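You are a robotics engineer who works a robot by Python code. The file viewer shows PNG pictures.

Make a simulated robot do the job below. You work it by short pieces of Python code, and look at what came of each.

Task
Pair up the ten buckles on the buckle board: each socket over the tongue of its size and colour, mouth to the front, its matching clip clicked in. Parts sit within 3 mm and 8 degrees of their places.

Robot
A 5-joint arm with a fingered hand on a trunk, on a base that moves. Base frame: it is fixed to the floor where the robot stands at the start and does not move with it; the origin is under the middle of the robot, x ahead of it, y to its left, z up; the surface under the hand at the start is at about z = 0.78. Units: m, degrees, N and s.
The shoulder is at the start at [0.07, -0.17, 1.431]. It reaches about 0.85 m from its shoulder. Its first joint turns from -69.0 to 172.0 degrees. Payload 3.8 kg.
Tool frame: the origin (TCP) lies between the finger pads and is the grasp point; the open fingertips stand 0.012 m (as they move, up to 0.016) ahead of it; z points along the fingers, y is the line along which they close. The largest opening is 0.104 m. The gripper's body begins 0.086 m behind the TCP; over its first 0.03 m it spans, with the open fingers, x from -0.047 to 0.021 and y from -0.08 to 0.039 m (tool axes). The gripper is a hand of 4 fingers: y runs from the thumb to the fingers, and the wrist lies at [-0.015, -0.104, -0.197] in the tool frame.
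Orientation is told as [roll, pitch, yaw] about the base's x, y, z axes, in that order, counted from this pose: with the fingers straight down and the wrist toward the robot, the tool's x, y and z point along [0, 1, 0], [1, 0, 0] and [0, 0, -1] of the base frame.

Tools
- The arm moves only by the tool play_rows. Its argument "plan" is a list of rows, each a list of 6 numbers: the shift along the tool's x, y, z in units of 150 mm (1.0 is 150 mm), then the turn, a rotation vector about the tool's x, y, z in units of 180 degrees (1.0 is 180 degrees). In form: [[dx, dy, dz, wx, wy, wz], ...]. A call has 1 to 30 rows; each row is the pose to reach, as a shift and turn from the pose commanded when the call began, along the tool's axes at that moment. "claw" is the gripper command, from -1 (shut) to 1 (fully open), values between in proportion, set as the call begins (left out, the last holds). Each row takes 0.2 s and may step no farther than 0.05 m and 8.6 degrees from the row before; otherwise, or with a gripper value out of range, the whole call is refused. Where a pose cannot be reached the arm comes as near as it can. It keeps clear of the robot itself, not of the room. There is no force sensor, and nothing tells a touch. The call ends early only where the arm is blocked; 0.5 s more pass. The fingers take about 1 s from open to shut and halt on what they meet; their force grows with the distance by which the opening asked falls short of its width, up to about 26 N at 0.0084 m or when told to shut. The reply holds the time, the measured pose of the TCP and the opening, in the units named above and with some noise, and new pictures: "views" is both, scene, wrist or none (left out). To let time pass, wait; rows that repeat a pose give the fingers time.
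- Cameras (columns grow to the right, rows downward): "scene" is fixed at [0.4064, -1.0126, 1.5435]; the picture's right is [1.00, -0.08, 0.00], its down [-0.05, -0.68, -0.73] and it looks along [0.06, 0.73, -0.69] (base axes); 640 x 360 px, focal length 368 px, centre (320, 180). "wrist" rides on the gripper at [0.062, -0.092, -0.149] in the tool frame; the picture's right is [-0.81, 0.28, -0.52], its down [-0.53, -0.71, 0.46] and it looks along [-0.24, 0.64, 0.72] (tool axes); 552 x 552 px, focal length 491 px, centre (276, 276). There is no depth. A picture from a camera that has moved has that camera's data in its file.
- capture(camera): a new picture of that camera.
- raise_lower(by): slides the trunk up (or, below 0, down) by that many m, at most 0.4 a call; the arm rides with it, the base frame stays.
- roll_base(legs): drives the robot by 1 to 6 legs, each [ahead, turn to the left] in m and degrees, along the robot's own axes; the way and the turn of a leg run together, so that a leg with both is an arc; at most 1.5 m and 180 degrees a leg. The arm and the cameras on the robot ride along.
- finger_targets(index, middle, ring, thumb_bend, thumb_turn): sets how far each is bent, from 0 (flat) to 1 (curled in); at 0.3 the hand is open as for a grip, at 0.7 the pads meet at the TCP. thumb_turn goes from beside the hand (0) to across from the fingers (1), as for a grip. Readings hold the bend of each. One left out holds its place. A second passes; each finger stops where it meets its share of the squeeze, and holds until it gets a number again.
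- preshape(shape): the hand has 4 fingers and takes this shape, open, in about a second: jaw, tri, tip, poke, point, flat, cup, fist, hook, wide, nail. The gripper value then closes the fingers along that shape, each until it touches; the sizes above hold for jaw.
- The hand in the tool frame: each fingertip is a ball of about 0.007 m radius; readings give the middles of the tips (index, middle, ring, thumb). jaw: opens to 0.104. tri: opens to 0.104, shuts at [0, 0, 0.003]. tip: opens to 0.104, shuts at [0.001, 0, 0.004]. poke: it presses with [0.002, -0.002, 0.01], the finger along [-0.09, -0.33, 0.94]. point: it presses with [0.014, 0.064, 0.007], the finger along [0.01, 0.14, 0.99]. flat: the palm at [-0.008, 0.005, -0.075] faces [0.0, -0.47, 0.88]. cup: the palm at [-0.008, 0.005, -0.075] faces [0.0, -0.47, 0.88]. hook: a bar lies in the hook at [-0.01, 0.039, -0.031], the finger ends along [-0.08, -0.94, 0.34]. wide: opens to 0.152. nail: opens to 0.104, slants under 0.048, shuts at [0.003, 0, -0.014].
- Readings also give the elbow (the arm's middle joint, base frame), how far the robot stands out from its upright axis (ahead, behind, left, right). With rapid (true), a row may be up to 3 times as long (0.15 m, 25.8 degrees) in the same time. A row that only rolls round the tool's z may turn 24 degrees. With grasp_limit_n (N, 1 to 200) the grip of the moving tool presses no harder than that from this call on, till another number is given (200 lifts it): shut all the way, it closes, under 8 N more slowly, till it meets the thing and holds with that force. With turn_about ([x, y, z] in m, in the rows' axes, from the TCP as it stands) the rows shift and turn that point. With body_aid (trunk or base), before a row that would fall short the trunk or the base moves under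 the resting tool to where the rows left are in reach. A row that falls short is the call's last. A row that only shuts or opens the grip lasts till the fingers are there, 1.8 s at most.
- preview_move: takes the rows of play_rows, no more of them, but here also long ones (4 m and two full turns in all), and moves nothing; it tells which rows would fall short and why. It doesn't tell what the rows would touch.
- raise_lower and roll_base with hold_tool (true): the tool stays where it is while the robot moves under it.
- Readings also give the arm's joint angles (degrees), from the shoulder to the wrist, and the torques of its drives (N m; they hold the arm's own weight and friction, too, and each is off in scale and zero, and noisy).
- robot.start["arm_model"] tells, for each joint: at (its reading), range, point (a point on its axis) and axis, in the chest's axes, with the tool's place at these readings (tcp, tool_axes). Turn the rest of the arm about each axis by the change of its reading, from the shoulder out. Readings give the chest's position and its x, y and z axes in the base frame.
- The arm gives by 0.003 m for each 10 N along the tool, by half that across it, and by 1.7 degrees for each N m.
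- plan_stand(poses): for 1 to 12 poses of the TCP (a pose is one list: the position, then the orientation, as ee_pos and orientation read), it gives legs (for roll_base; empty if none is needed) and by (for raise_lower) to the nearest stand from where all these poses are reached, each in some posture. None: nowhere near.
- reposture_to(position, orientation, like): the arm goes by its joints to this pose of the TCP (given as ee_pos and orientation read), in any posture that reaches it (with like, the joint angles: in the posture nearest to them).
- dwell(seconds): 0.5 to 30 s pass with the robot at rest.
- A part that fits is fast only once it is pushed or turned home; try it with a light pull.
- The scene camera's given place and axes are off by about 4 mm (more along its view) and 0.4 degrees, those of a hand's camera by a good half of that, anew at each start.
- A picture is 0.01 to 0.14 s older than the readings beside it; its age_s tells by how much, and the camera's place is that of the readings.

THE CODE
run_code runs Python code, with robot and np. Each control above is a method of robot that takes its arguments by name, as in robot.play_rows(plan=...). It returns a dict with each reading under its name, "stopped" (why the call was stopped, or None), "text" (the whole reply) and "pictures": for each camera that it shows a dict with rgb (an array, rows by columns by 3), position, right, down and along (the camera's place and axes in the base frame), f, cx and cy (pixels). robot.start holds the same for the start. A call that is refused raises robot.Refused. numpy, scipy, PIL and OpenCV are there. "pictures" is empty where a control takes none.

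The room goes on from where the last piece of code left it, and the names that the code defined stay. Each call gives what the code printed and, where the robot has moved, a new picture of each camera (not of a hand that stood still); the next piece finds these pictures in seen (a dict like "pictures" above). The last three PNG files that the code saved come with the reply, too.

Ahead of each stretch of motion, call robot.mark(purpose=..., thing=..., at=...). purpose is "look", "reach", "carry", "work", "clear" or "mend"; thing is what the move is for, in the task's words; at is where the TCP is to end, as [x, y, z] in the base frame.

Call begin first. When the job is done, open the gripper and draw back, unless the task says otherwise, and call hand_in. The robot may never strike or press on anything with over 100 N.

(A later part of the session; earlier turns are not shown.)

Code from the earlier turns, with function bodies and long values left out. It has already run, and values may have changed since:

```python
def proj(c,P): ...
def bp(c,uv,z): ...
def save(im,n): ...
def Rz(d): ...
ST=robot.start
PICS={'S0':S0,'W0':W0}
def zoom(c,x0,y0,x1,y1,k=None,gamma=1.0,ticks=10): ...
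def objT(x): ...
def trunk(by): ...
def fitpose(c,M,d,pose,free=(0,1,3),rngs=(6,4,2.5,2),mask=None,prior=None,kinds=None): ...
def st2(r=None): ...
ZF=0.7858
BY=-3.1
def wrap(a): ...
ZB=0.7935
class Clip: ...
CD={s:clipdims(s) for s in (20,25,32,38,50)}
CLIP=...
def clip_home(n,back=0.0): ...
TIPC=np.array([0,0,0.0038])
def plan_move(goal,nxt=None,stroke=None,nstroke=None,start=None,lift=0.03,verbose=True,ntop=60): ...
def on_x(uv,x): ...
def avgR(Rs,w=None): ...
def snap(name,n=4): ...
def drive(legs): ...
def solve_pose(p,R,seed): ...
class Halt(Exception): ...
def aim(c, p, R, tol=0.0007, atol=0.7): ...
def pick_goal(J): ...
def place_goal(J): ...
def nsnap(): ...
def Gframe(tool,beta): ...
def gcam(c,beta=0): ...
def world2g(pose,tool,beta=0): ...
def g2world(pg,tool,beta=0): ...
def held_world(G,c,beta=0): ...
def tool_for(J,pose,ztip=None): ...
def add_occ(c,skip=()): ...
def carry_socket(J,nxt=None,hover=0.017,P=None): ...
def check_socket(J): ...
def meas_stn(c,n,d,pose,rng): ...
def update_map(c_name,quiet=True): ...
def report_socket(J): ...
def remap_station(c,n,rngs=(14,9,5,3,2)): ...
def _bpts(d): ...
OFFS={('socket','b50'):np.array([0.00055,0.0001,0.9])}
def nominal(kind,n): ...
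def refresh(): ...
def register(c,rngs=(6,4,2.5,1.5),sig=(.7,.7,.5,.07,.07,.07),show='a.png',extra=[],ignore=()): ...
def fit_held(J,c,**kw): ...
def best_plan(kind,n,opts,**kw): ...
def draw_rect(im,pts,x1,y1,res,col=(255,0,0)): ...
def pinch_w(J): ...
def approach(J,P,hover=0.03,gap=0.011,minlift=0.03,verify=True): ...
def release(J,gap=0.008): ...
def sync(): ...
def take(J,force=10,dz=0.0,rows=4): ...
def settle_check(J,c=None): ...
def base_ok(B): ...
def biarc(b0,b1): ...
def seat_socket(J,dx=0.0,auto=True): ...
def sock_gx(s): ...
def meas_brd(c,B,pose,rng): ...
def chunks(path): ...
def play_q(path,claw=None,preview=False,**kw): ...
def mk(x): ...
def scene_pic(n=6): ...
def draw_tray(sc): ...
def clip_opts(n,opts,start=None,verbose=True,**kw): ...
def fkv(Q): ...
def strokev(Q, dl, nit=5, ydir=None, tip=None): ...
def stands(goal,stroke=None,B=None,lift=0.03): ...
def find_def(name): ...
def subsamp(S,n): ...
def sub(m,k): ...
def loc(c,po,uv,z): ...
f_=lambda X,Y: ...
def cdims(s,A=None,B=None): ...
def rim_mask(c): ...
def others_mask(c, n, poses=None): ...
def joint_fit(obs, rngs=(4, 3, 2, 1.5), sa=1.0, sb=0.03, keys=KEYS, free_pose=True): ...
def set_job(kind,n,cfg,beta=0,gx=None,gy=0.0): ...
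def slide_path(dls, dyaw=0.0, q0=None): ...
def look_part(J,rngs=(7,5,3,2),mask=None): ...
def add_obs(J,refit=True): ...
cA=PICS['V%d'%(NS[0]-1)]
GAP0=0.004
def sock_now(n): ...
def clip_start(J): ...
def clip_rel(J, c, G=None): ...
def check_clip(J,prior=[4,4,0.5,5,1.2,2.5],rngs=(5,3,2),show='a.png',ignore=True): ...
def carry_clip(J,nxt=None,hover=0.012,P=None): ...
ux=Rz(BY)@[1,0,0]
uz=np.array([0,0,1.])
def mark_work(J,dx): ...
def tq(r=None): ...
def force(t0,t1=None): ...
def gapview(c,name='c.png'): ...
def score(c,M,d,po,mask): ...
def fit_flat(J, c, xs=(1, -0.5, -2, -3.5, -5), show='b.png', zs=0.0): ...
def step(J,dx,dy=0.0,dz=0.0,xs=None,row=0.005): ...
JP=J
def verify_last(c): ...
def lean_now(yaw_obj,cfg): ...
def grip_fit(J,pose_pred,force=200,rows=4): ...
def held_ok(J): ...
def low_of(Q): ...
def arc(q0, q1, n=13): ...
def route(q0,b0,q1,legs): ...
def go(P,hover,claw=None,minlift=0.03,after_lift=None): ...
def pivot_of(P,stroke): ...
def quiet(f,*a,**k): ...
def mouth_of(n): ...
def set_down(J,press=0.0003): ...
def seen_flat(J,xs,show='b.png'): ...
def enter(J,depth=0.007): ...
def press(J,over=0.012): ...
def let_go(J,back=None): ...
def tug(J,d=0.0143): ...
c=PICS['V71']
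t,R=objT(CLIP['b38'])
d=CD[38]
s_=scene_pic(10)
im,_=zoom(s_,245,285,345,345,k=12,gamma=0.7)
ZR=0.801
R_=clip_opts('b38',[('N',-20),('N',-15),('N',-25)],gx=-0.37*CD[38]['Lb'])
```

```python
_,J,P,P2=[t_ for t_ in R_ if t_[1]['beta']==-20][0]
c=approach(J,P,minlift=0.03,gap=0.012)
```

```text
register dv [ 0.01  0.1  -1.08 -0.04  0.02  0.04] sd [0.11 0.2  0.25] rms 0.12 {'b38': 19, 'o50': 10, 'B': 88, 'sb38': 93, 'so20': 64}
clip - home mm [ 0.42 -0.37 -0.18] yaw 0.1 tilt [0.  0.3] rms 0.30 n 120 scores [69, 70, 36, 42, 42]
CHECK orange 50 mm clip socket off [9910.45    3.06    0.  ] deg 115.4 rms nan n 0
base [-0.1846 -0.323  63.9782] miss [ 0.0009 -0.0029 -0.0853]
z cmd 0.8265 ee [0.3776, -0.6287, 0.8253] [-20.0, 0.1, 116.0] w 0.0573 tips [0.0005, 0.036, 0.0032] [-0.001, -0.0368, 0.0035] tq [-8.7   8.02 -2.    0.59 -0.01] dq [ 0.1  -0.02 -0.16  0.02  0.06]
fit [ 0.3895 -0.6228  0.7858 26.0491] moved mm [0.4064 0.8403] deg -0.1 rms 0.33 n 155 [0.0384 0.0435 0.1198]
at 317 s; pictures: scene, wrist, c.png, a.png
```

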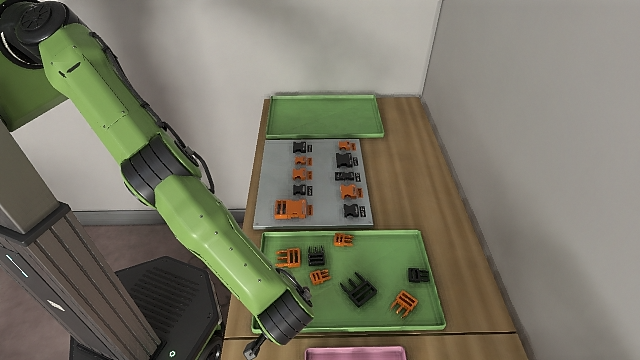

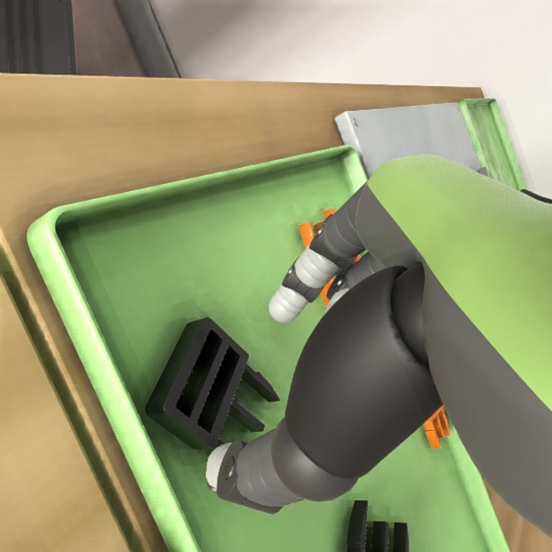

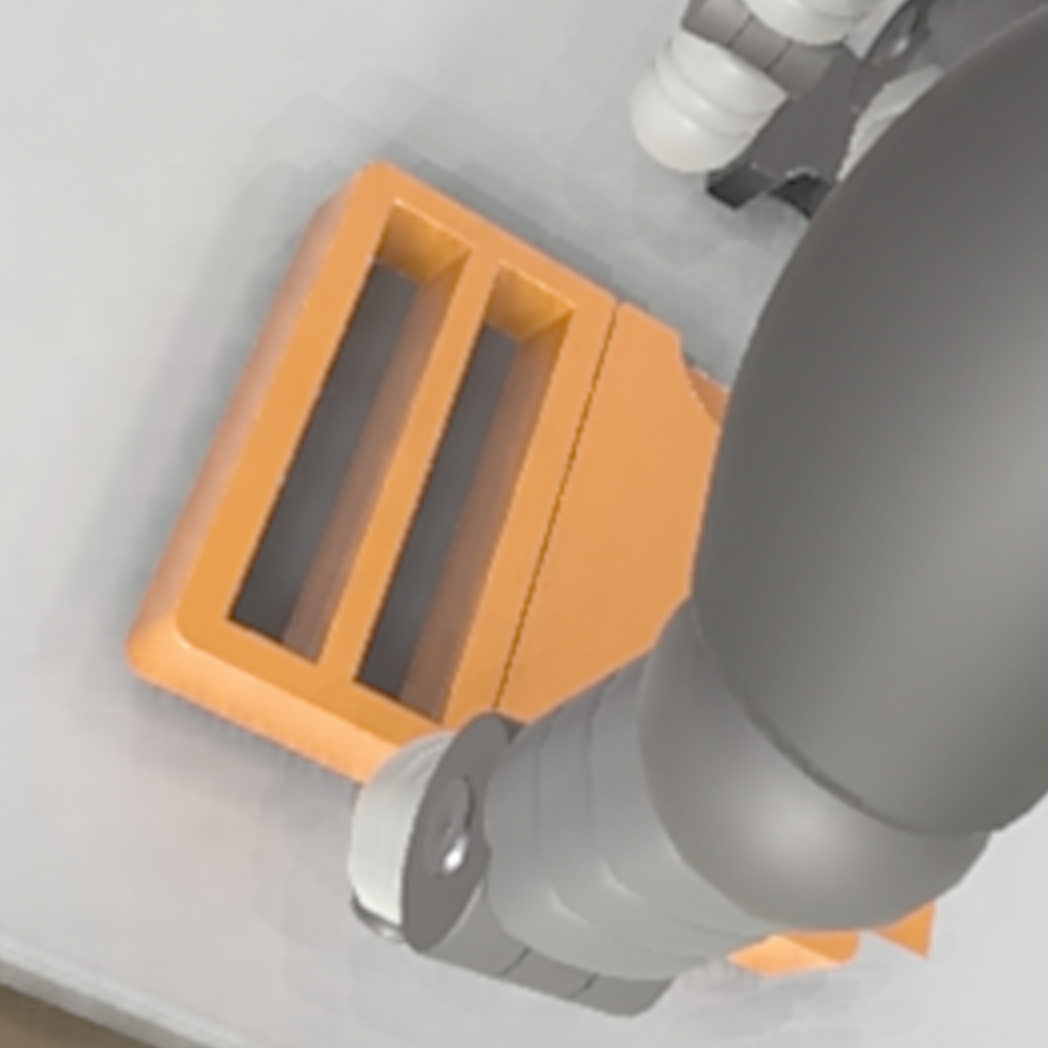

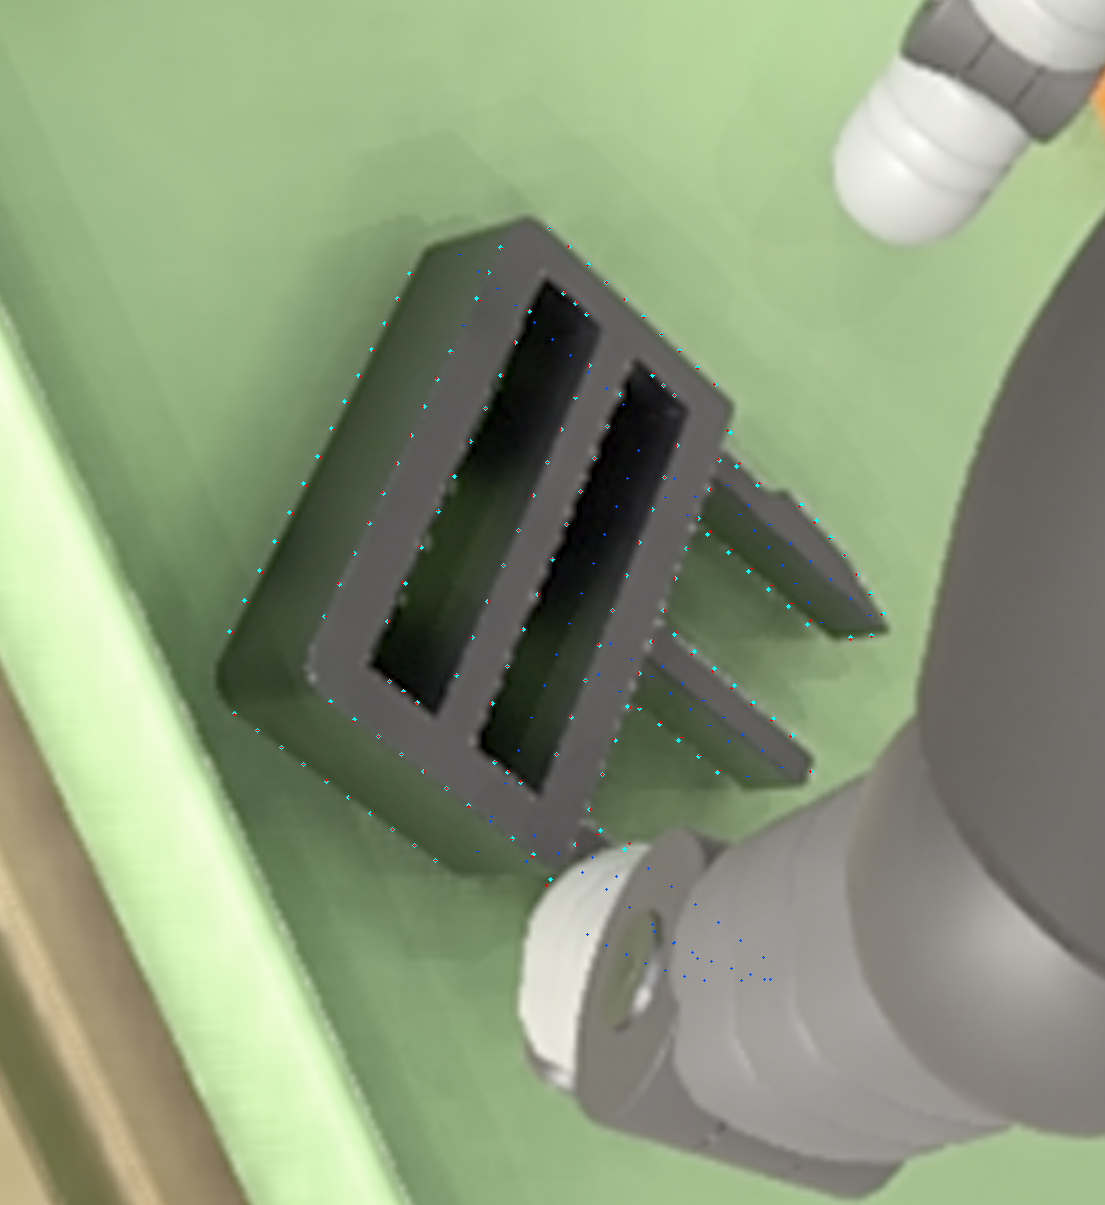

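```python
def verify_last(c):
    J=JP; n=J['n']; quiet(register,c,show=None,ignore=(n,))
    print('CHECK',J['name'],end=' '); o,po=fit_flat(J,c,show=None)
    OFFS['clip',n]=np.array([o[0]/1000,o[1]/1000,wrap(po[3]-BY)]); refresh()
    uv=proj(c,clip_home(n)[:3]+[0,0,0.008]).astype(int); h=int(J['d']['W']*491/0.2*0.75)+25
    save(zoom(c,max(uv[0]-h,0),max(uv[1]-h,0),min(uv[0]+h,552),min(uv[1]+h,552),gamma=0.55,ticks=0,k=max(3,int(350/h)))[0],'c.png')
def scoop(J,side,off=0.0078,hz=0.0155,back=0.007,hend=0.0083):
    # side +1: index on the tight side, -1: thumb
    c=J['c']; J['db'][J['n']]=J['pose']; p,R=pick_goal(J); yh=R[:,1]; ft=np.array(ST['fingertips'][0 if side>0 else 3])
    shift=abs(ft[1])-(J['d']['W']/2+off); p1=p-side*yh*shift; p1[2]=ZF+hz-(R@TIPC)[2]
    print('tight finger at',p1+R@ft)
    by=aim(c,p1,R); trunk(by); st2(); T0=tq()
    c=nsnap(); pp,m=fitpose(c,Clip,J['d'],J['pose'],rngs=(5,3,2)); pt,Rt=c['toolfit']; t,Ro=objT(pp); fl=Ro.T@(pt+Rt@ft-t); print('finger in clip frame',np.round(fl*1000,1),'rms %.2f'%m['rms'])
    dz=(pt+Rt@TIPC)[2]-ZF-hend
    Q,db=slide_path([-side*yh*back*a-uz*dz*b for a,b in [(0.3,0.35),(0.68,0.75),(1,1)]]); r=play_q(Q); st2(); print('force',force(T0))
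    J['beta']=round(lean_now(J['pose'][3],J['cfg']),1); print('beta',J['beta'])
    grip_fit(J,pp); CLIP.pop(J['n'])
rim=bp(J['c'],np.array([(75,276.),(110,350),(145,422),(190,520)]),ZR); print(rim)
add_obs(J)
t,R=objT(J['pose']); th=t+R@[J['gx'],-J['d']['W']/2-0.0078,0]; cl=th[1]-np.polyval(np.polyfit(rim[:,0],rim[:,1],1),th[0]); print('thumb centre to rim',cl)
```

```text
[[ 0.3151 -0.6653  0.801 ]
 [ 0.3427 -0.6665  0.801 ]
 [ 0.3708 -0.6672  0.801 ]
 [ 0.4101 -0.6693  0.801 ]]
A {'W': 39.81, 'Lb': 28.38, 'H': 11.3, 'ws': 4.06, 'b0': 5.18, 'b1': 5.22, 'bm': 4.31, 'Lp': 26.4, 'Lc': 22.02, 'yi': 5.7, 'wp': 1.6, 'wc': 2.95, 'zp': 2.09, 'xb': 9.48, 'hb': 2.21}
B {'W': 1.009, 'Lb': 0.353, 'H': 0.09, 'ws': 0.001, 'b0': 0.002, 'b1': -0.001, 'bm': -0.001, 'Lp': 0.479, 'Lc': 0.407, 'yi': 0.026, 'wp': 0.104, 'wc': 0.021, 'zp': -0.019, 'xb': 0.167, 'hb': -0.059}
o25 0.30/147; b32 0.24/164; o20 0.44/132; o38 0.16/118; b38 0.41/150; o25 0.32/142; b32 0.25/166; o20 0.41/131; o38 0.19/121; b38 0.30/140; b20@75 0.39/139; o50@103 0.19/127; b38@114 0.27/155; 
[ 0.3895 -0.6227  0.7858 26.0292]
thumb centre to rim 0.013115080821652136
at 317 s; pictures: a.png
```

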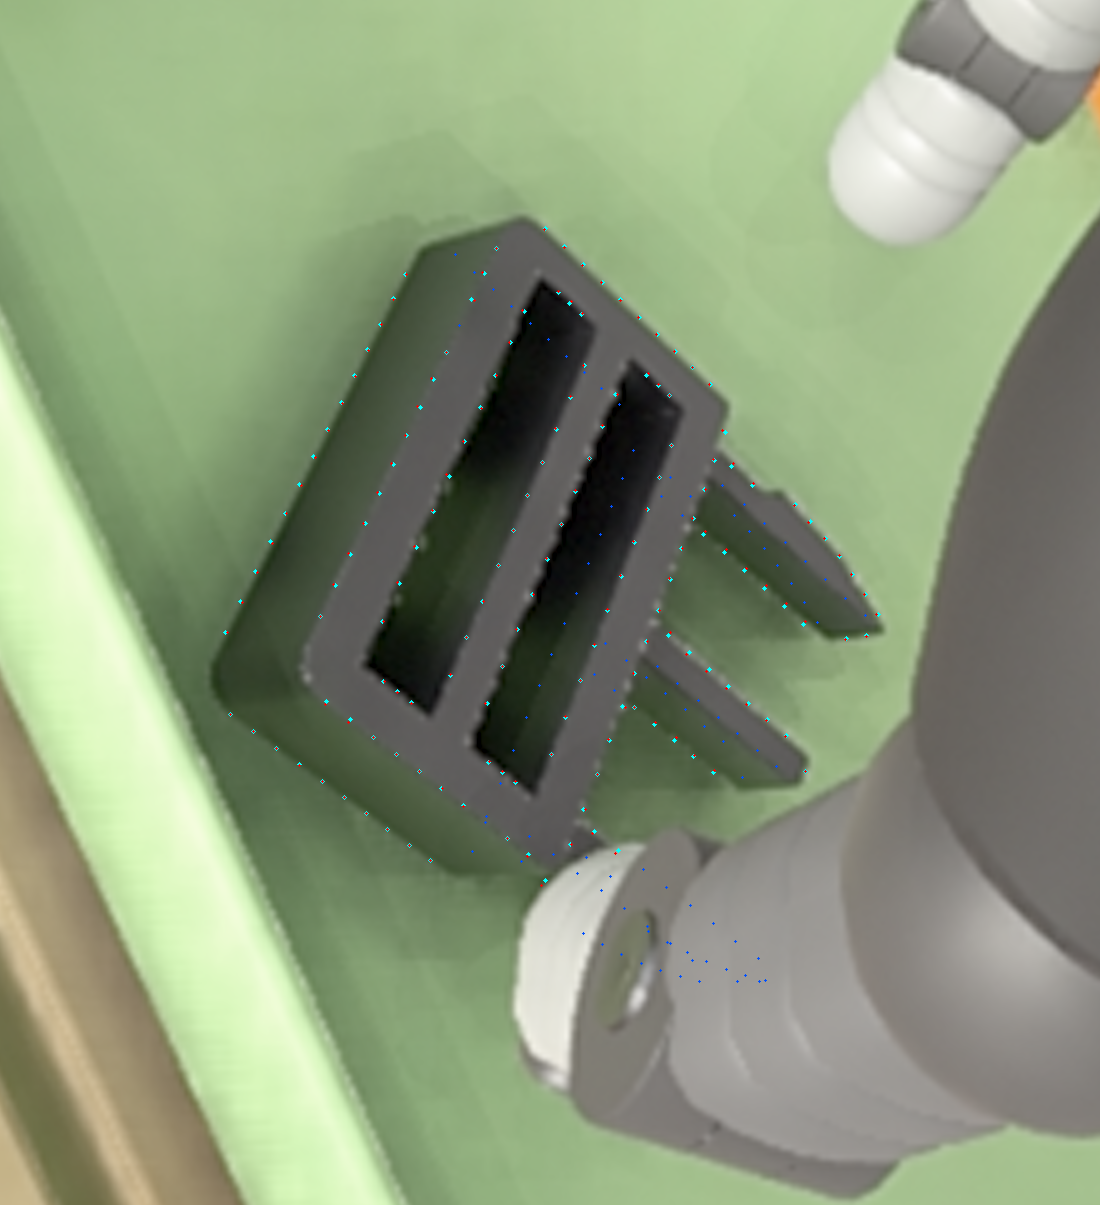

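```python
scoop(J,-1,off=0.0083,back=0.005,hend=0.008)
```

```text
tight finger at [ 0.3938 -0.6554  0.8019]
aim: shift mm [ -2.0634   5.0525 -20.9036] yaw 0.04 tilt [0.0658 0.0503]
z cmd 0.8056 ee [0.3763, -0.6239, 0.8046] [-20.0, 0.1, 116.0] w 0.0573 tips [0.0005, 0.036, 0.0032] [-0.001, -0.0368, 0.0035] tq [-8.1   8.46 -1.68  0.57 -0.02] dq [ 0.1  -0.06 -0.18  0.08  0.07]
finger in clip frame [-11.3 -31.8  16. ] rms 0.27
z cmd 0.7982 ee [0.3747, -0.6191, 0.7965] [-20.4, 0.1, 116.0] w 0.0569 tips [0.0009, 0.0345, 0.0044] [-0.001, -0.0368, 0.0035] tq [-7.85  7.13 -2.06  0.62  0.07] dq [-0.12  0.03  0.07 -0.18  0.16]
force [-1.7 -1.2 -0.3]
beta -20.5
z cmd 0.7982 ee [0.3727, -0.6193, 0.7959] [-20.4, 0.0, 116.0] w 0.036 tips [-0.0002, 0.0246, 0.0034] [-0.0009, -0.0296, 0.0029] tq [-8.93  7.26 -2.05  0.1   0.11] dq [-0.02  0.03  0.07 -0.08  0.16]
expected [ 13.6   0.  -10.7] [ 0.2 -0.  -0.1]
scores [55, 54, 28, 21, 14, 13]
held mm [ 15.2  -0.7 -10.7] deg [ 0.1  0.7 -0.9] rms 0.18 n 73 [0.25 0.27 0.22 0.3  0.32 0.38]
held True
at 321 s; pictures: scene, wrist, b.png
```

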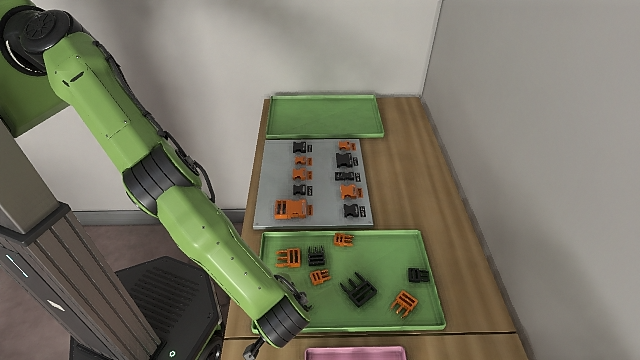

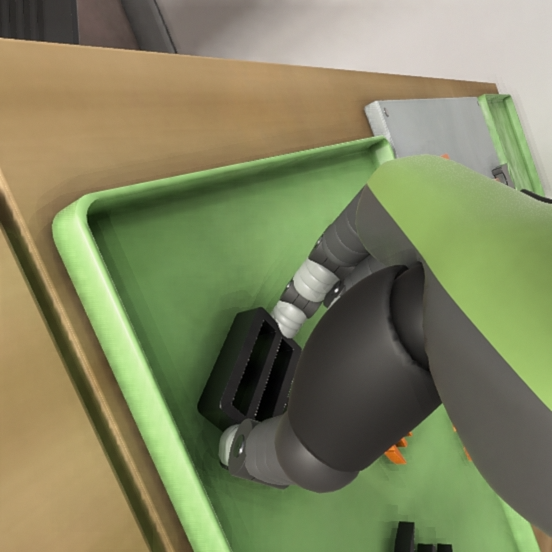

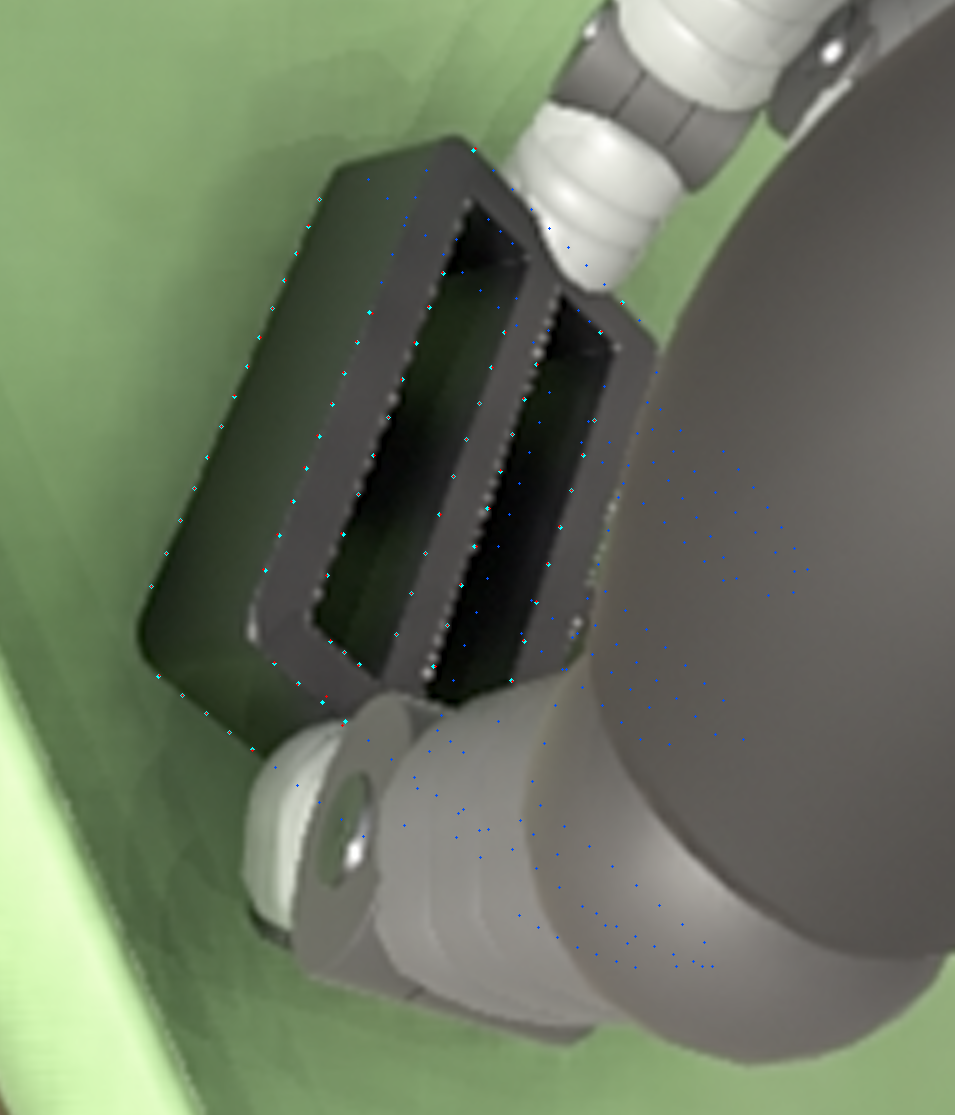

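```python
goal=tool_for(J,clip_start(J)); stroke=ux*(J['d']['Lp']+GAP0+0.004)
Pc=plan_move(goal,pick_goal(set_job('clip','b50','F',0)),stroke=stroke); print(pivot_of(Pc,stroke))
if Pc['c']<8: carry_clip(J,P=Pc,hover=0.014)
```

```text
cost 8.7 (4.0) legs [] base [-0.1849 -0.3211 63.9848] q [-49.5 125.1 120.6 -32.4  95. ] H 1.132 Hc 1.316 base wall 0.034 sens [array([ 0.137, -0.565]), np.float64(-0.001), np.float64(4.066)]
-3.3560557879938697
z cmd 0.8185 ee [0.3445, -0.0545, 0.8173] [-20.7, -0.2, 87.0] w 0.0391 tips [-0.0002, 0.0263, 0.0037] [0.0003, -0.0291, 0.0031] tq [ 9.75  7.29  0.29 -0.11  0.01] dq [ 0.38 -0.32  0.49 -0.28 -0.58]
held mm [ 14.   -0.9 -11.2] deg [-1.3  0.2  0.1] rms 0.23 n 75 [0.29 0.3  0.27 0.29 0.31 0.38]
register dv [-0.44  0.57 -0.55 -0.01  0.03  0.01] sd [0.49 0.24 0.29] rms 0.21 {'b38': 11, 'B': 29, 'so25': 18, 'sb38': 30}
face - mouth mm [-36.6   -0.08  13.04] prong tips [-7.33 -0.59 13.04] yaw -0.99 (socket -0.09) pitch up -0.0 roll 0.4
pivot over the stroke [-3.3686]
at 329 s; pictures: scene, wrist, b.png, a.png
```

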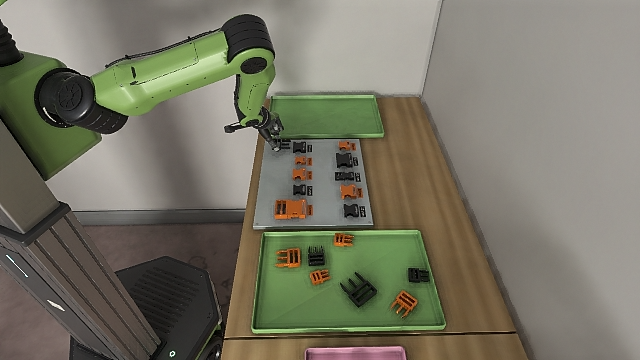

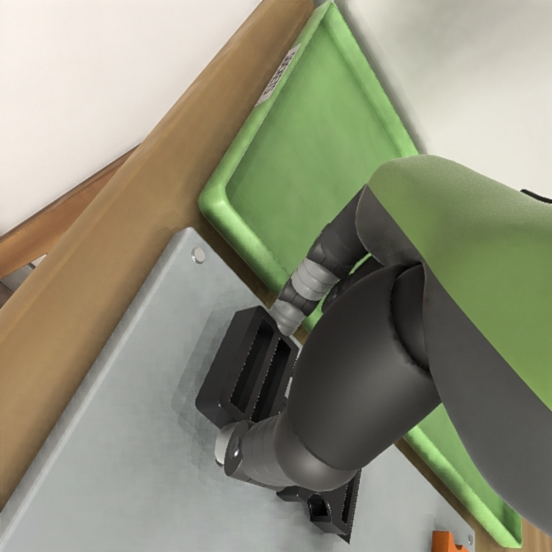

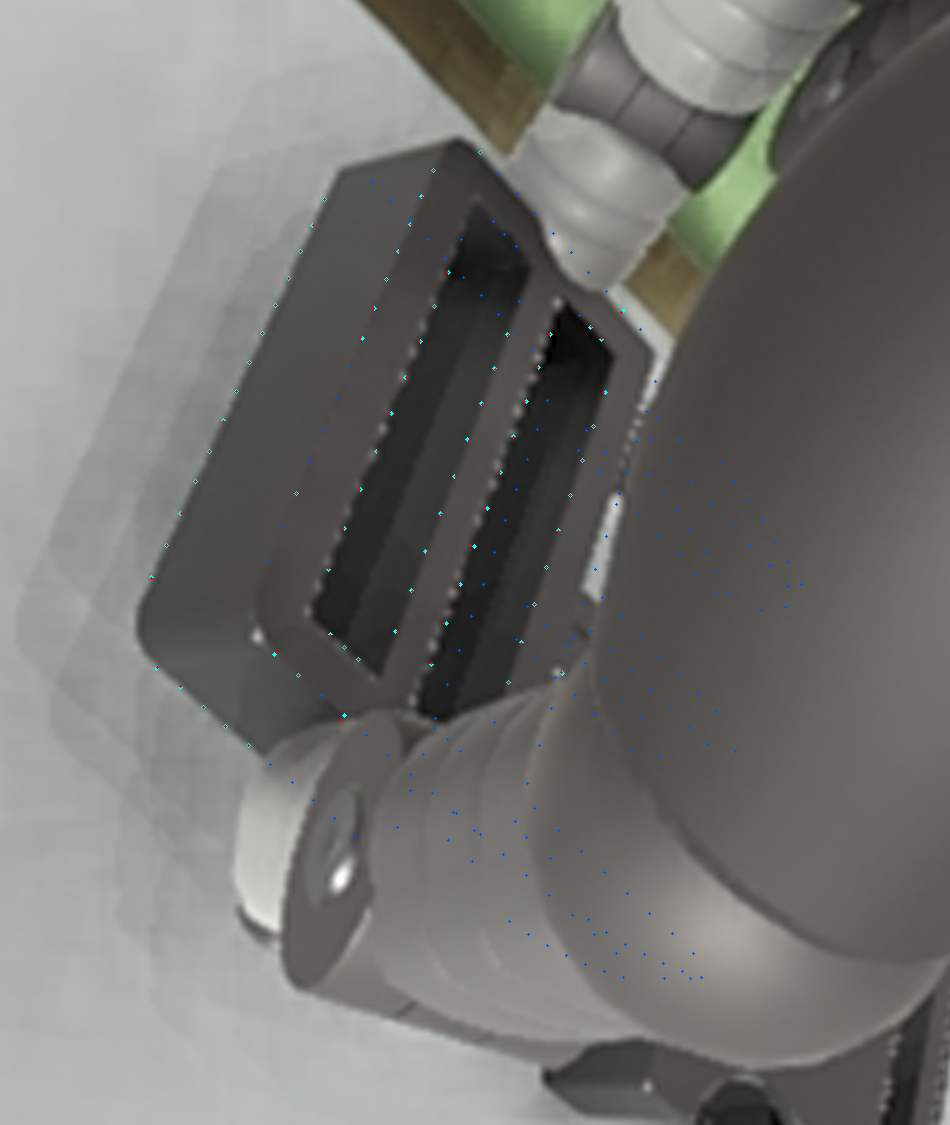

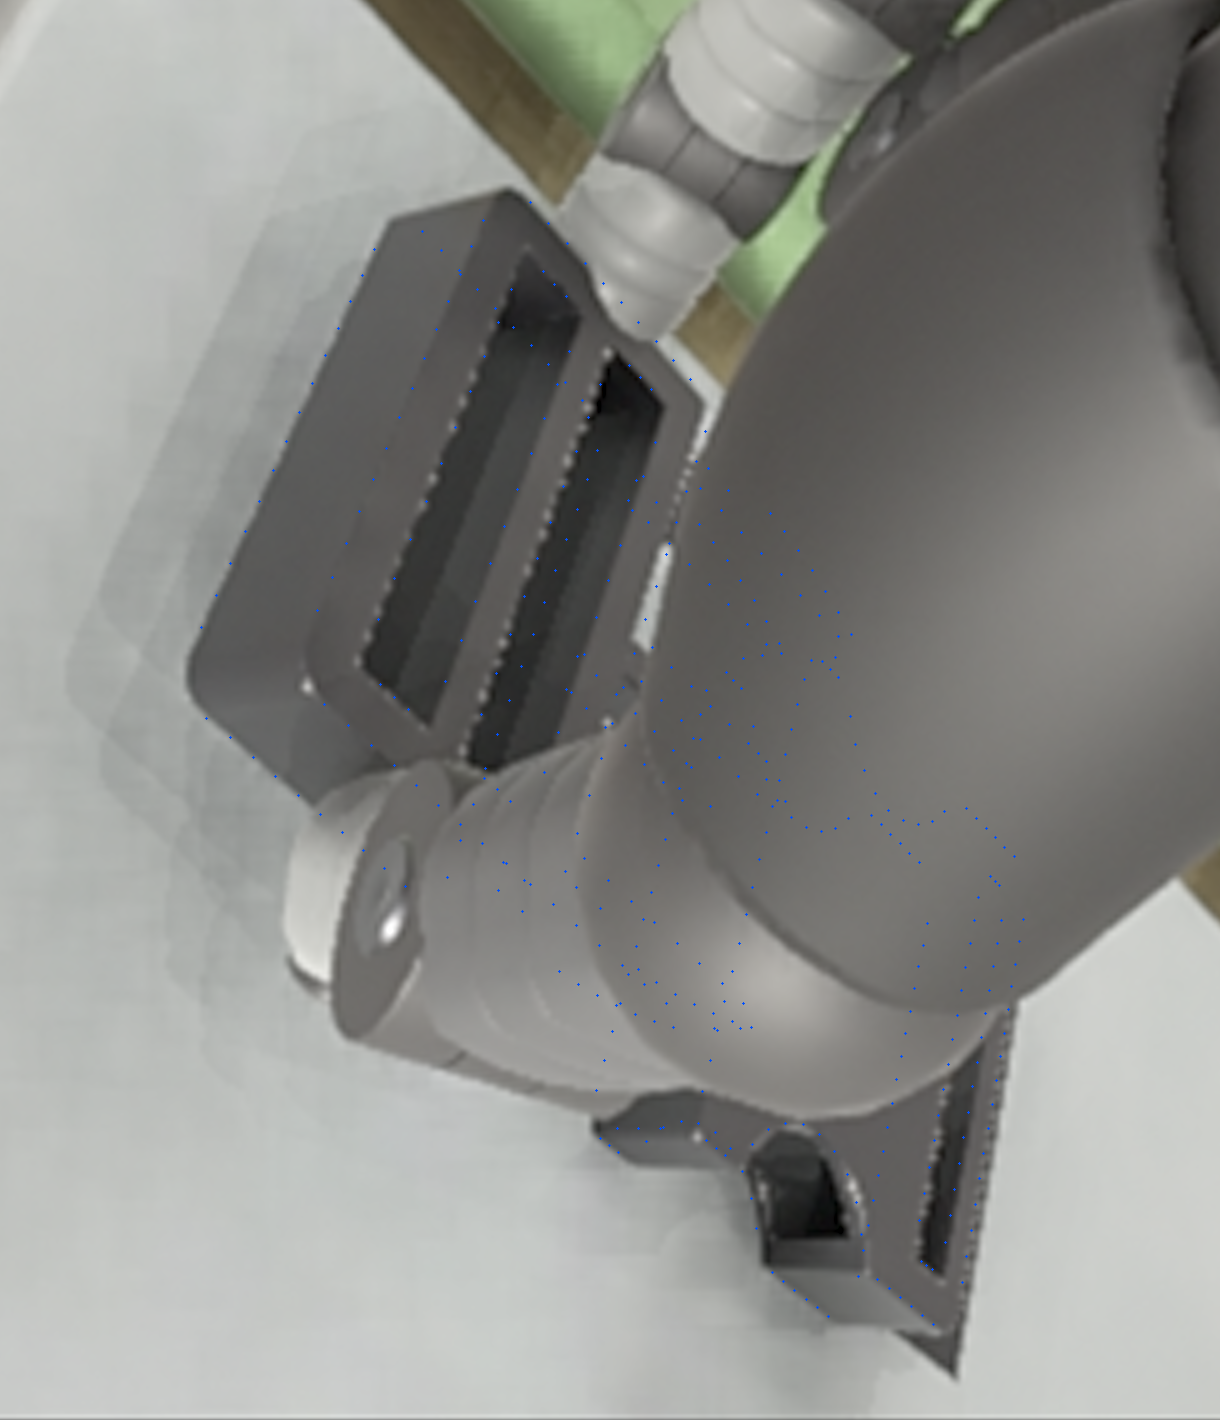

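```python
def set_down(J,press=0.0002):
    c=J['c']; G=J['G'].copy(); Gp=J['G_pick']; G[[0,1,3]]=0.65*G[[0,1,3]]+0.35*Gp[[0,1,3]]; G[2]=0.5*(G[2]+Gp[2]); G[4:]=0
    hw,_=held_world(G,c,J['beta']); pt,Rt=c['toolfit']; tp=clip_start(J); yaw=BY+0.5*wrap(sock_now(J['n'])[3]-BY)
    dR=Rz(wrap(yaw-hw[3])); p=tp[:3]+dR@(pt-hw[:3]); p[2]=pt[2]-(hw[2]-ZB)-press
    ex=(p-pt)@ux
    if -0.001<ex<0.005: p-=ux*ex
    by=aim(c,p,dR@Rt,tol=0.0012,atol=1.5); trunk(by); st2()
    J['T0']=tq(); return check_clip(J,prior=[4,4,0.5,5,2,5],show=None)
def insert(J,over=0.012):
    o=set_down(J)
    if abs(o[1])>0.0035 or abs(o[2])>0.002: print('STOP: off'); return False
    if not enter(J): return False
    o=press(J,over)
    if o[0]<0.0 or J['F'][0]<9: print('STOP: not home'); return False
    ok=tug(J,over+0.0048)
    if not ok and J['o'][0]>-1.0: ok=tug(J,0.003)
    if not ok: print('STOP: pull'); return False
    o=let_go(J); return o[0]>-0.6
print(insert(J))
```

```text
aim: shift mm [ -0.0067  -0.1177 -13.5027] yaw 0.48 tilt [ 0. -0.]
z cmd 0.8050 ee [0.3447, -0.056, 0.8044] [-20.8, -0.1, 86.9] w 0.039 tips [-0.0002, 0.0263, 0.0037] [0.0003, -0.0291, 0.0031] tq [ 8.71  6.6   0.94 -0.01  0.  ] dq [ 0.18 -0.22  0.29 -0.18 -0.48]
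held mm [ 14.3  -0.7 -11.1] deg [-0.3 -0.  -0.4] rms 0.23 n 76 [0.29 0.3  0.28 0.3  0.32 0.37]
register dv [-0.28  0.63 -0.22 -0.    0.01  0.02] sd [0.52 0.24 0.28] rms 0.12 {'b38': 10, 'B': 30, 'so25': 18}
face - mouth mm [-35.2    0.1   -0.39] prong tips [-5.94  0.03 -0.08] yaw -0.13 (socket -0.09) pitch up 0.6 roll 0.1
enter: gap 5.9 dy 0.0 dz 0.0 dyaw 0.0
force [ 0.4  2.8 -4.3] ee [0.357, -0.0552, 0.8057]
clip - home mm [-23.68   1.48  -0.03] yaw 0.9 tilt [-1.1 -0. ] rms 0.27 n 79 scores [17, 57, 57, 58, 22, 23]
entered True
!! joints off [ 0.7033 -0.4626  1.1296 -0.3847 -0.4769]
pressed: force [ 9.9  0.5 -7.5] pivot -2.7 ee [0.3864, -0.0582, 0.8073] tips [0.007, 0.0256, 0.0031] [0.0054, -0.0272, 0.0028]
clip - home mm [1.2  0.11 0.01] yaw 0.6 tilt [-0.8 -0.4] rms 0.30 n 81 scores [60, 60, 28, 28, 28, 27, 23]
!! joints off [ 0.5099 -0.4187  0.1811 -1.0498 -0.6671]
pulled 16.8: force [-9.1 -4.8  0.9] ee [0.3836, -0.0574, 0.8068]
clip - home mm [-0.1  -0.07  0.06] yaw 0.5 tilt [-0.9 -0.5] rms 0.27 n 84 scores [60, 60, 60, 28, 28, 25, 26]
eased: force [ 2.7  1.7 -5.6]
z cmd 0.8049 ee [0.387, -0.0588, 0.804] [-24.7, 0.0, 86.8] w 0.0607 tips [-0.0008, 0.0409, 0.0023] [-0.0001, -0.036, 0.0027] tq [ 8.67  8.36 -0.06 -0.21  0.12] dq [ 0.05  0.1   0.33 -0.44 -0.05]
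clip - home mm [ 0.09 -0.88 -0.19] yaw 0.9 tilt [-0.1 -0.4] rms 0.27 n 117 scores [84, 85, 84, 42, 42]
True
at 337 s; pictures: scene, wrist, a.png, b.png
```

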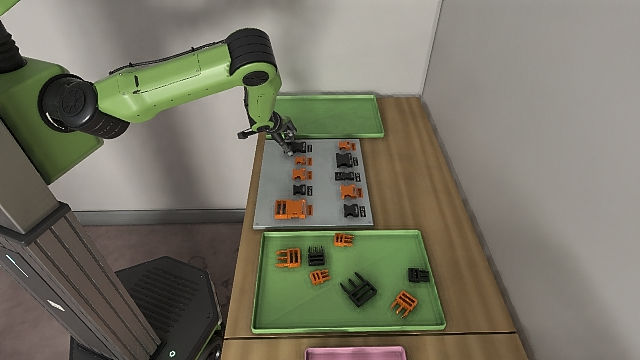

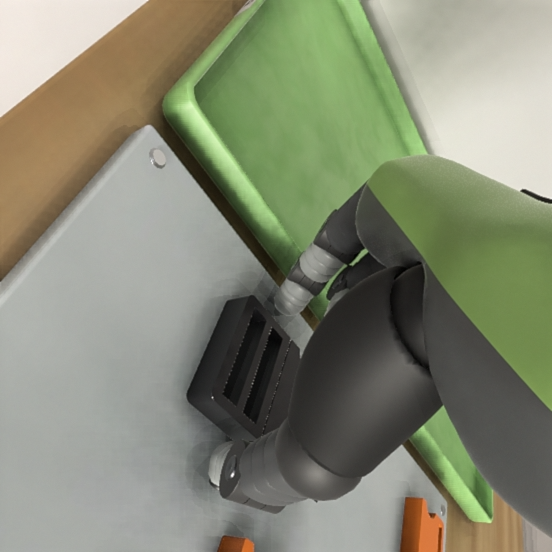

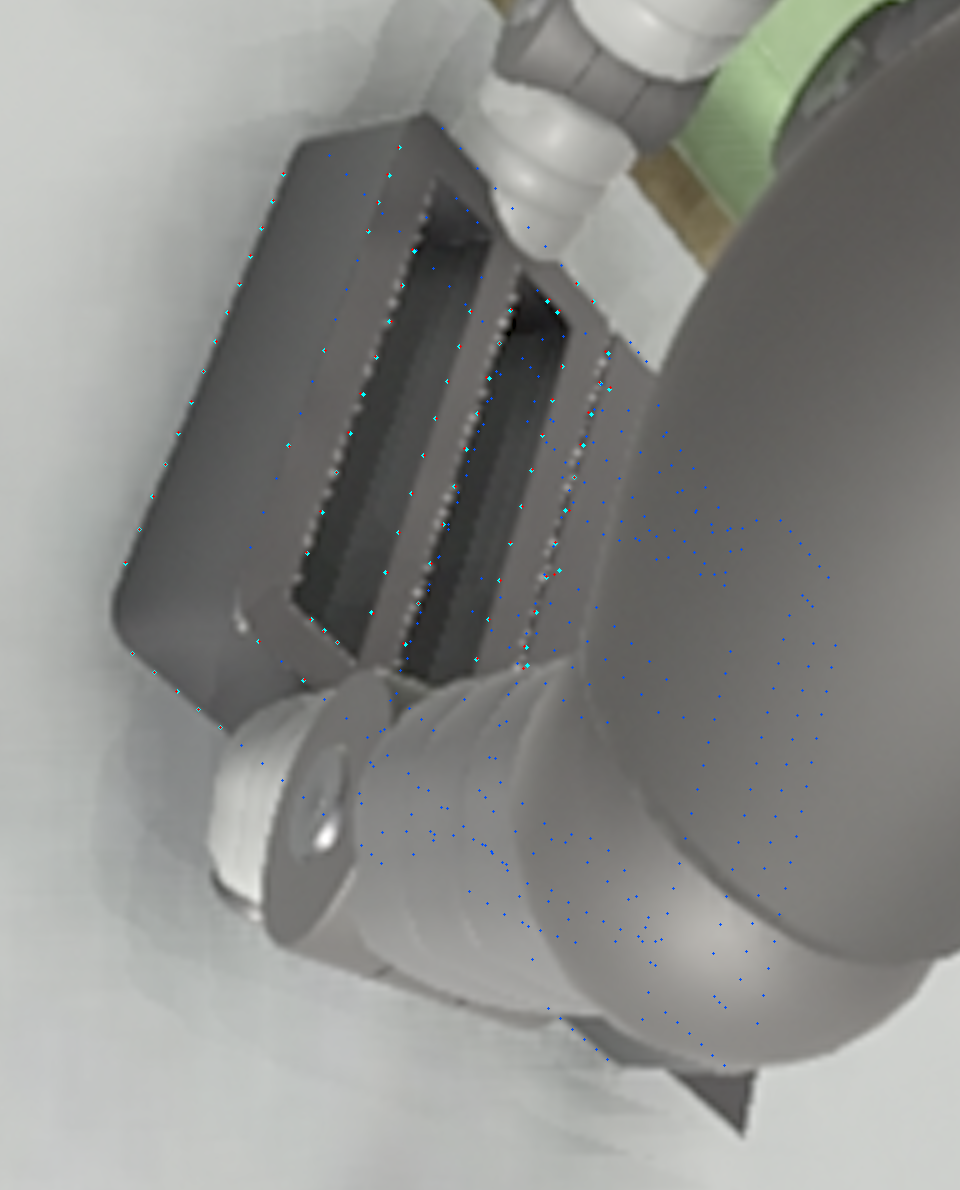

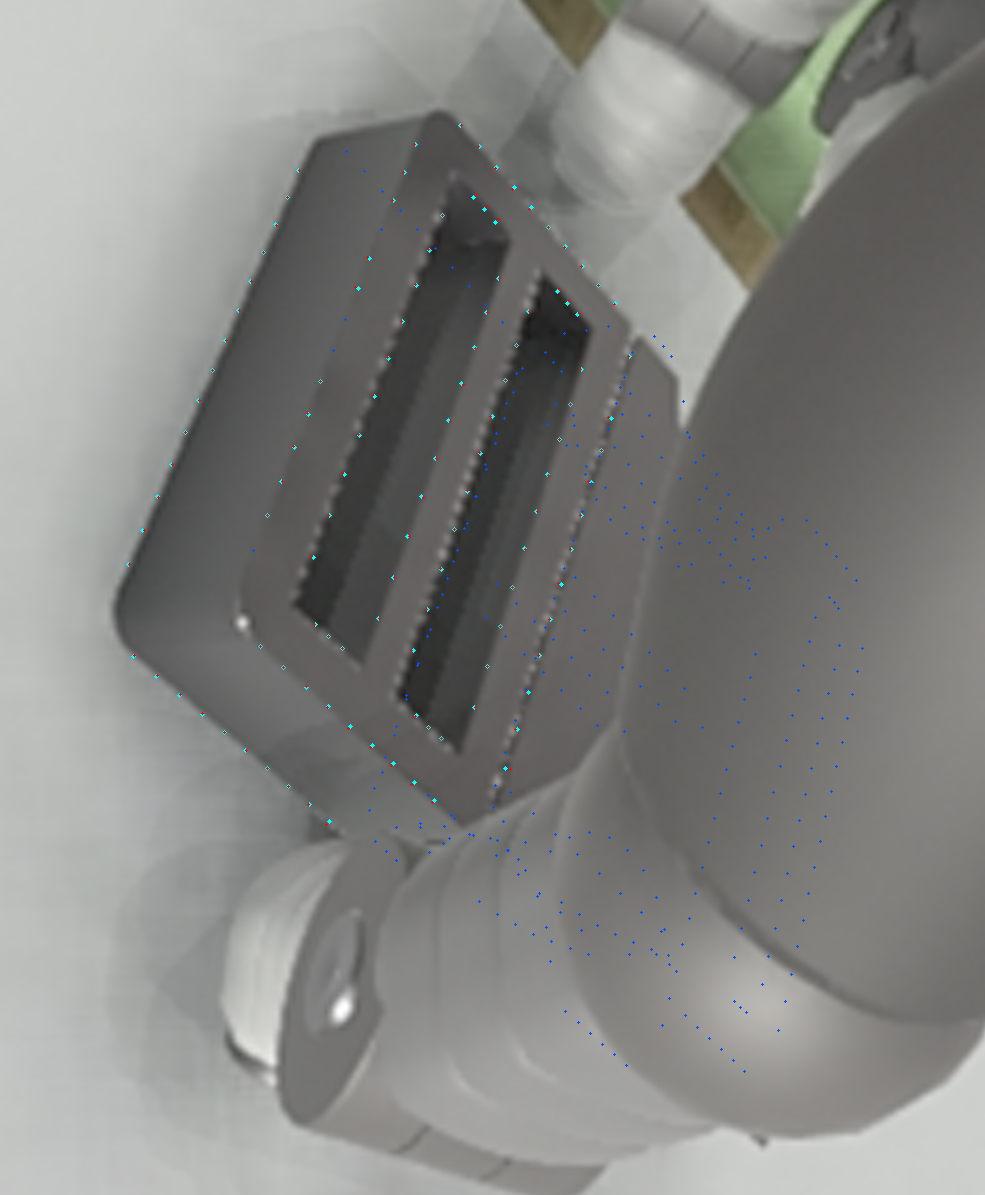

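```python
def insert(J,over=0.012):
    o=set_down(J)
    if abs(o[1])>0.0035 or abs(o[2])>0.002: print('STOP: off'); return False
    if not enter(J): return False
    return finish(J,over)
def finish(J,over=0.012):
    o=press(J,over)
    if o[0]<0.0 or J['F'][0]<9: print('STOP: not home'); return False
    ok=tug(J,0.00062*J['F'][0]+0.0058)
    if not ok and J['o'][0]>-1.0: ok=tug(J,0.003)
    if not ok: print('STOP: pull'); return False
    o=let_go(J); return o[0]>-0.6
def compare(L):
    ALL=[]
    for n,opts in L:
        for t_ in clip_opts(n,opts,verbose=False):
            tot,Jx,Px,P2=t_; ALL.append(t_)
            print(n,Jx['cfg'],Jx['beta'],'total %.1f'%tot,'| legs',np.round(Px['legs'],2).tolist(),'base',np.round(Px['base'],2),'q',np.round(Px['q']),'H %.2f/%.2f'%(Px['H'],Px['Hc']),'| legs',np.round(P2['legs'],2).tolist(),'base',np.round(P2['base'],2),'q',np.round(P2['q']),'H %.2f'%P2['H'],'pivot %.1f'%pivot_of(P2,ux*(Jx['d']['Lp']+0.006)))
    return sorted(ALL,key=lambda t:t[0])
R_=compare([('b50',[('F',-5),('F',0),('F',10)]),('o32',[('N',20),('N',30)]),('b25',[('N',-20),('N',-30)]),('o38',[('N',0),('N',-15),('F',10),('F',20)])])
```

```text
b50 F 0 total 12.4 | legs [] base [-0.18 -0.32 63.99] q [-49.  67.  26.  45.  90.] H 1.25/1.28 | legs [[0.21, -10.0]] base [-0.08 -0.14 53.99] q [  10.   25.   65. -105.  136.] H 1.39 pivot -2.4
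b50 F 10 total 13.1 | legs [[0.0, -10.0]] base [-0.18 -0.32 53.99] q [-51.  80.  33.  53. 102.] H 1.18/1.22 | legs [[0.1, 10.0]] base [-0.13 -0.23 63.99] q [  14.   30.   61. -104.  146.] H 1.35 pivot -4.4
b50 F -5 total 13.4 | legs [] base [-0.18 -0.32 63.99] q [-48.  65.  31.  36.  86.] H 1.27/1.31 | legs [[0.28, -15.0]] base [-0.03 -0.08 48.99] q [   4.   22.   68. -103.  133.] H 1.42 pivot -0.6
o32 N 30 total 11.1 | legs [[0.02, -12.5], [0.12, -2.64]] base [-0.1  -0.22 48.85] q [-48.  72.  47.   0. 163.] H 1.24/1.29 | legs [[0.0, 0.0], [0.0, 0.0]] base [-0.1  -0.22 48.85] q [-57. 105. 101.  34.  90.] H 1.19 pivot -4.4
o32 N 20 total 12.3 | legs [[0.26, -15.0]] base [-0.04 -0.11 48.99] q [-59.  71.  34.  14. 164.] H 1.22/1.27 | legs [[-0.14, 0.0]] base [-0.13 -0.21 48.99] q [-58. 104. 100.  27.  83.] H 1.21 pivot -5.3
b25 N -30 total 12.0 | legs [[0.0, -22.5], [0.18, -2.78]] base [-0.05 -0.2  38.7 ] q [-44.  87.  45.  51.  37.] H 1.14/1.20 | legs [] base [-0.05 -0.2  38.7 ] q [-53.  53. 131. -28.  -2.] H 1.26 pivot -1.7
b25 N -20 total 13.6 | legs [[-0.0, -32.5], [0.16, 6.17]] base [-0.05 -0.23 37.66] q [-49.  97.  43.  59.  52.] H 1.09/1.17 | legs [[-0.15, 2.5]] base [-0.17 -0.33 40.16] q [-41. 122. 130. -23.  75.] H 1.10 pivot 1.6
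o38 N -15 total 13.4 | legs [[0.0, -25.0]] base [-0.18 -0.32 38.99] q [  16.   30.   56. -103.  108.] H 1.36/1.41 | legs [[0.12, 27.5]] base [-0.11 -0.23 66.49] q [-51.  61.  73.  18.  36.] H 1.36 pivot -5.9
o38 F 10 total 13.5 | legs [[0.0, -32.5]] base [-0.18 -0.32 31.49] q [-57. 115.  79.  51.  70.] H 1.14/1.19 | legs [[0.06, 25.0]] base [-0.14 -0.28 56.49] q [  11.   31.   66. -102.  140.] H 1.35 pivot -4.1
o38 N 0 total 13.8 | legs [[0.0, -25.0]] base [-0.18 -0.32 38.99] q [   3.   31.   77. -102.  121.] H 1.35/1.38 | legs [[0.18, 27.5]] base [-0.08 -0.18 66.49] q [-60.  66.  68.  35.  49.] H 1.34 pivot -6.0
o38 F 20 total 14.2 | legs [[0.0, -22.5]] base [-0.18 -0.32 41.49] q [-63. 105.  66.  65.  73.] H 1.17/1.22 | legs [[0.02, 20.0]] base [-0.18 -0.31 61.49] q [   8.   36.   71. -103.  148.] H 1.31 pivot -2.4
at 337 s; pictures: none, as the robot has not moved
```

```python
_,J,P,P2=[t_ for t_ in R_ if t_[1]['n']=='b50' and t_[1]['beta']==0][0]
c=approach(J,P,minlift=0.03,gap=0.012)
```

```text
CHECK black 38 mm clip clip - home mm [-0.05 -1.31 -0.1 ] yaw 0.9 tilt [-0.1  0.3] rms 0.29 n 123 scores [74, 74, 74, 36, 36]
z cmd 0.8267 ee [0.5366, -0.5931, 0.8248] [0.1, -0.1, 33.9] w 0.0676 tips [0.0004, 0.0424, 0.0034] [0.0001, -0.0431, 0.0039] tq [-5.22 13.43 -2.15  0.16  0.07] dq [ 0.11 -0.01 -0.03  0.07 -0.03]
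fit [  0.5291  -0.5816   0.7858 123.7385] moved mm [ 1.2066 -0.6247] deg -0.2 rms 0.46 n 149 [0.0427 0.0442 0.1086]
at 344 s; pictures: scene, wrist, c.png, a.png
```

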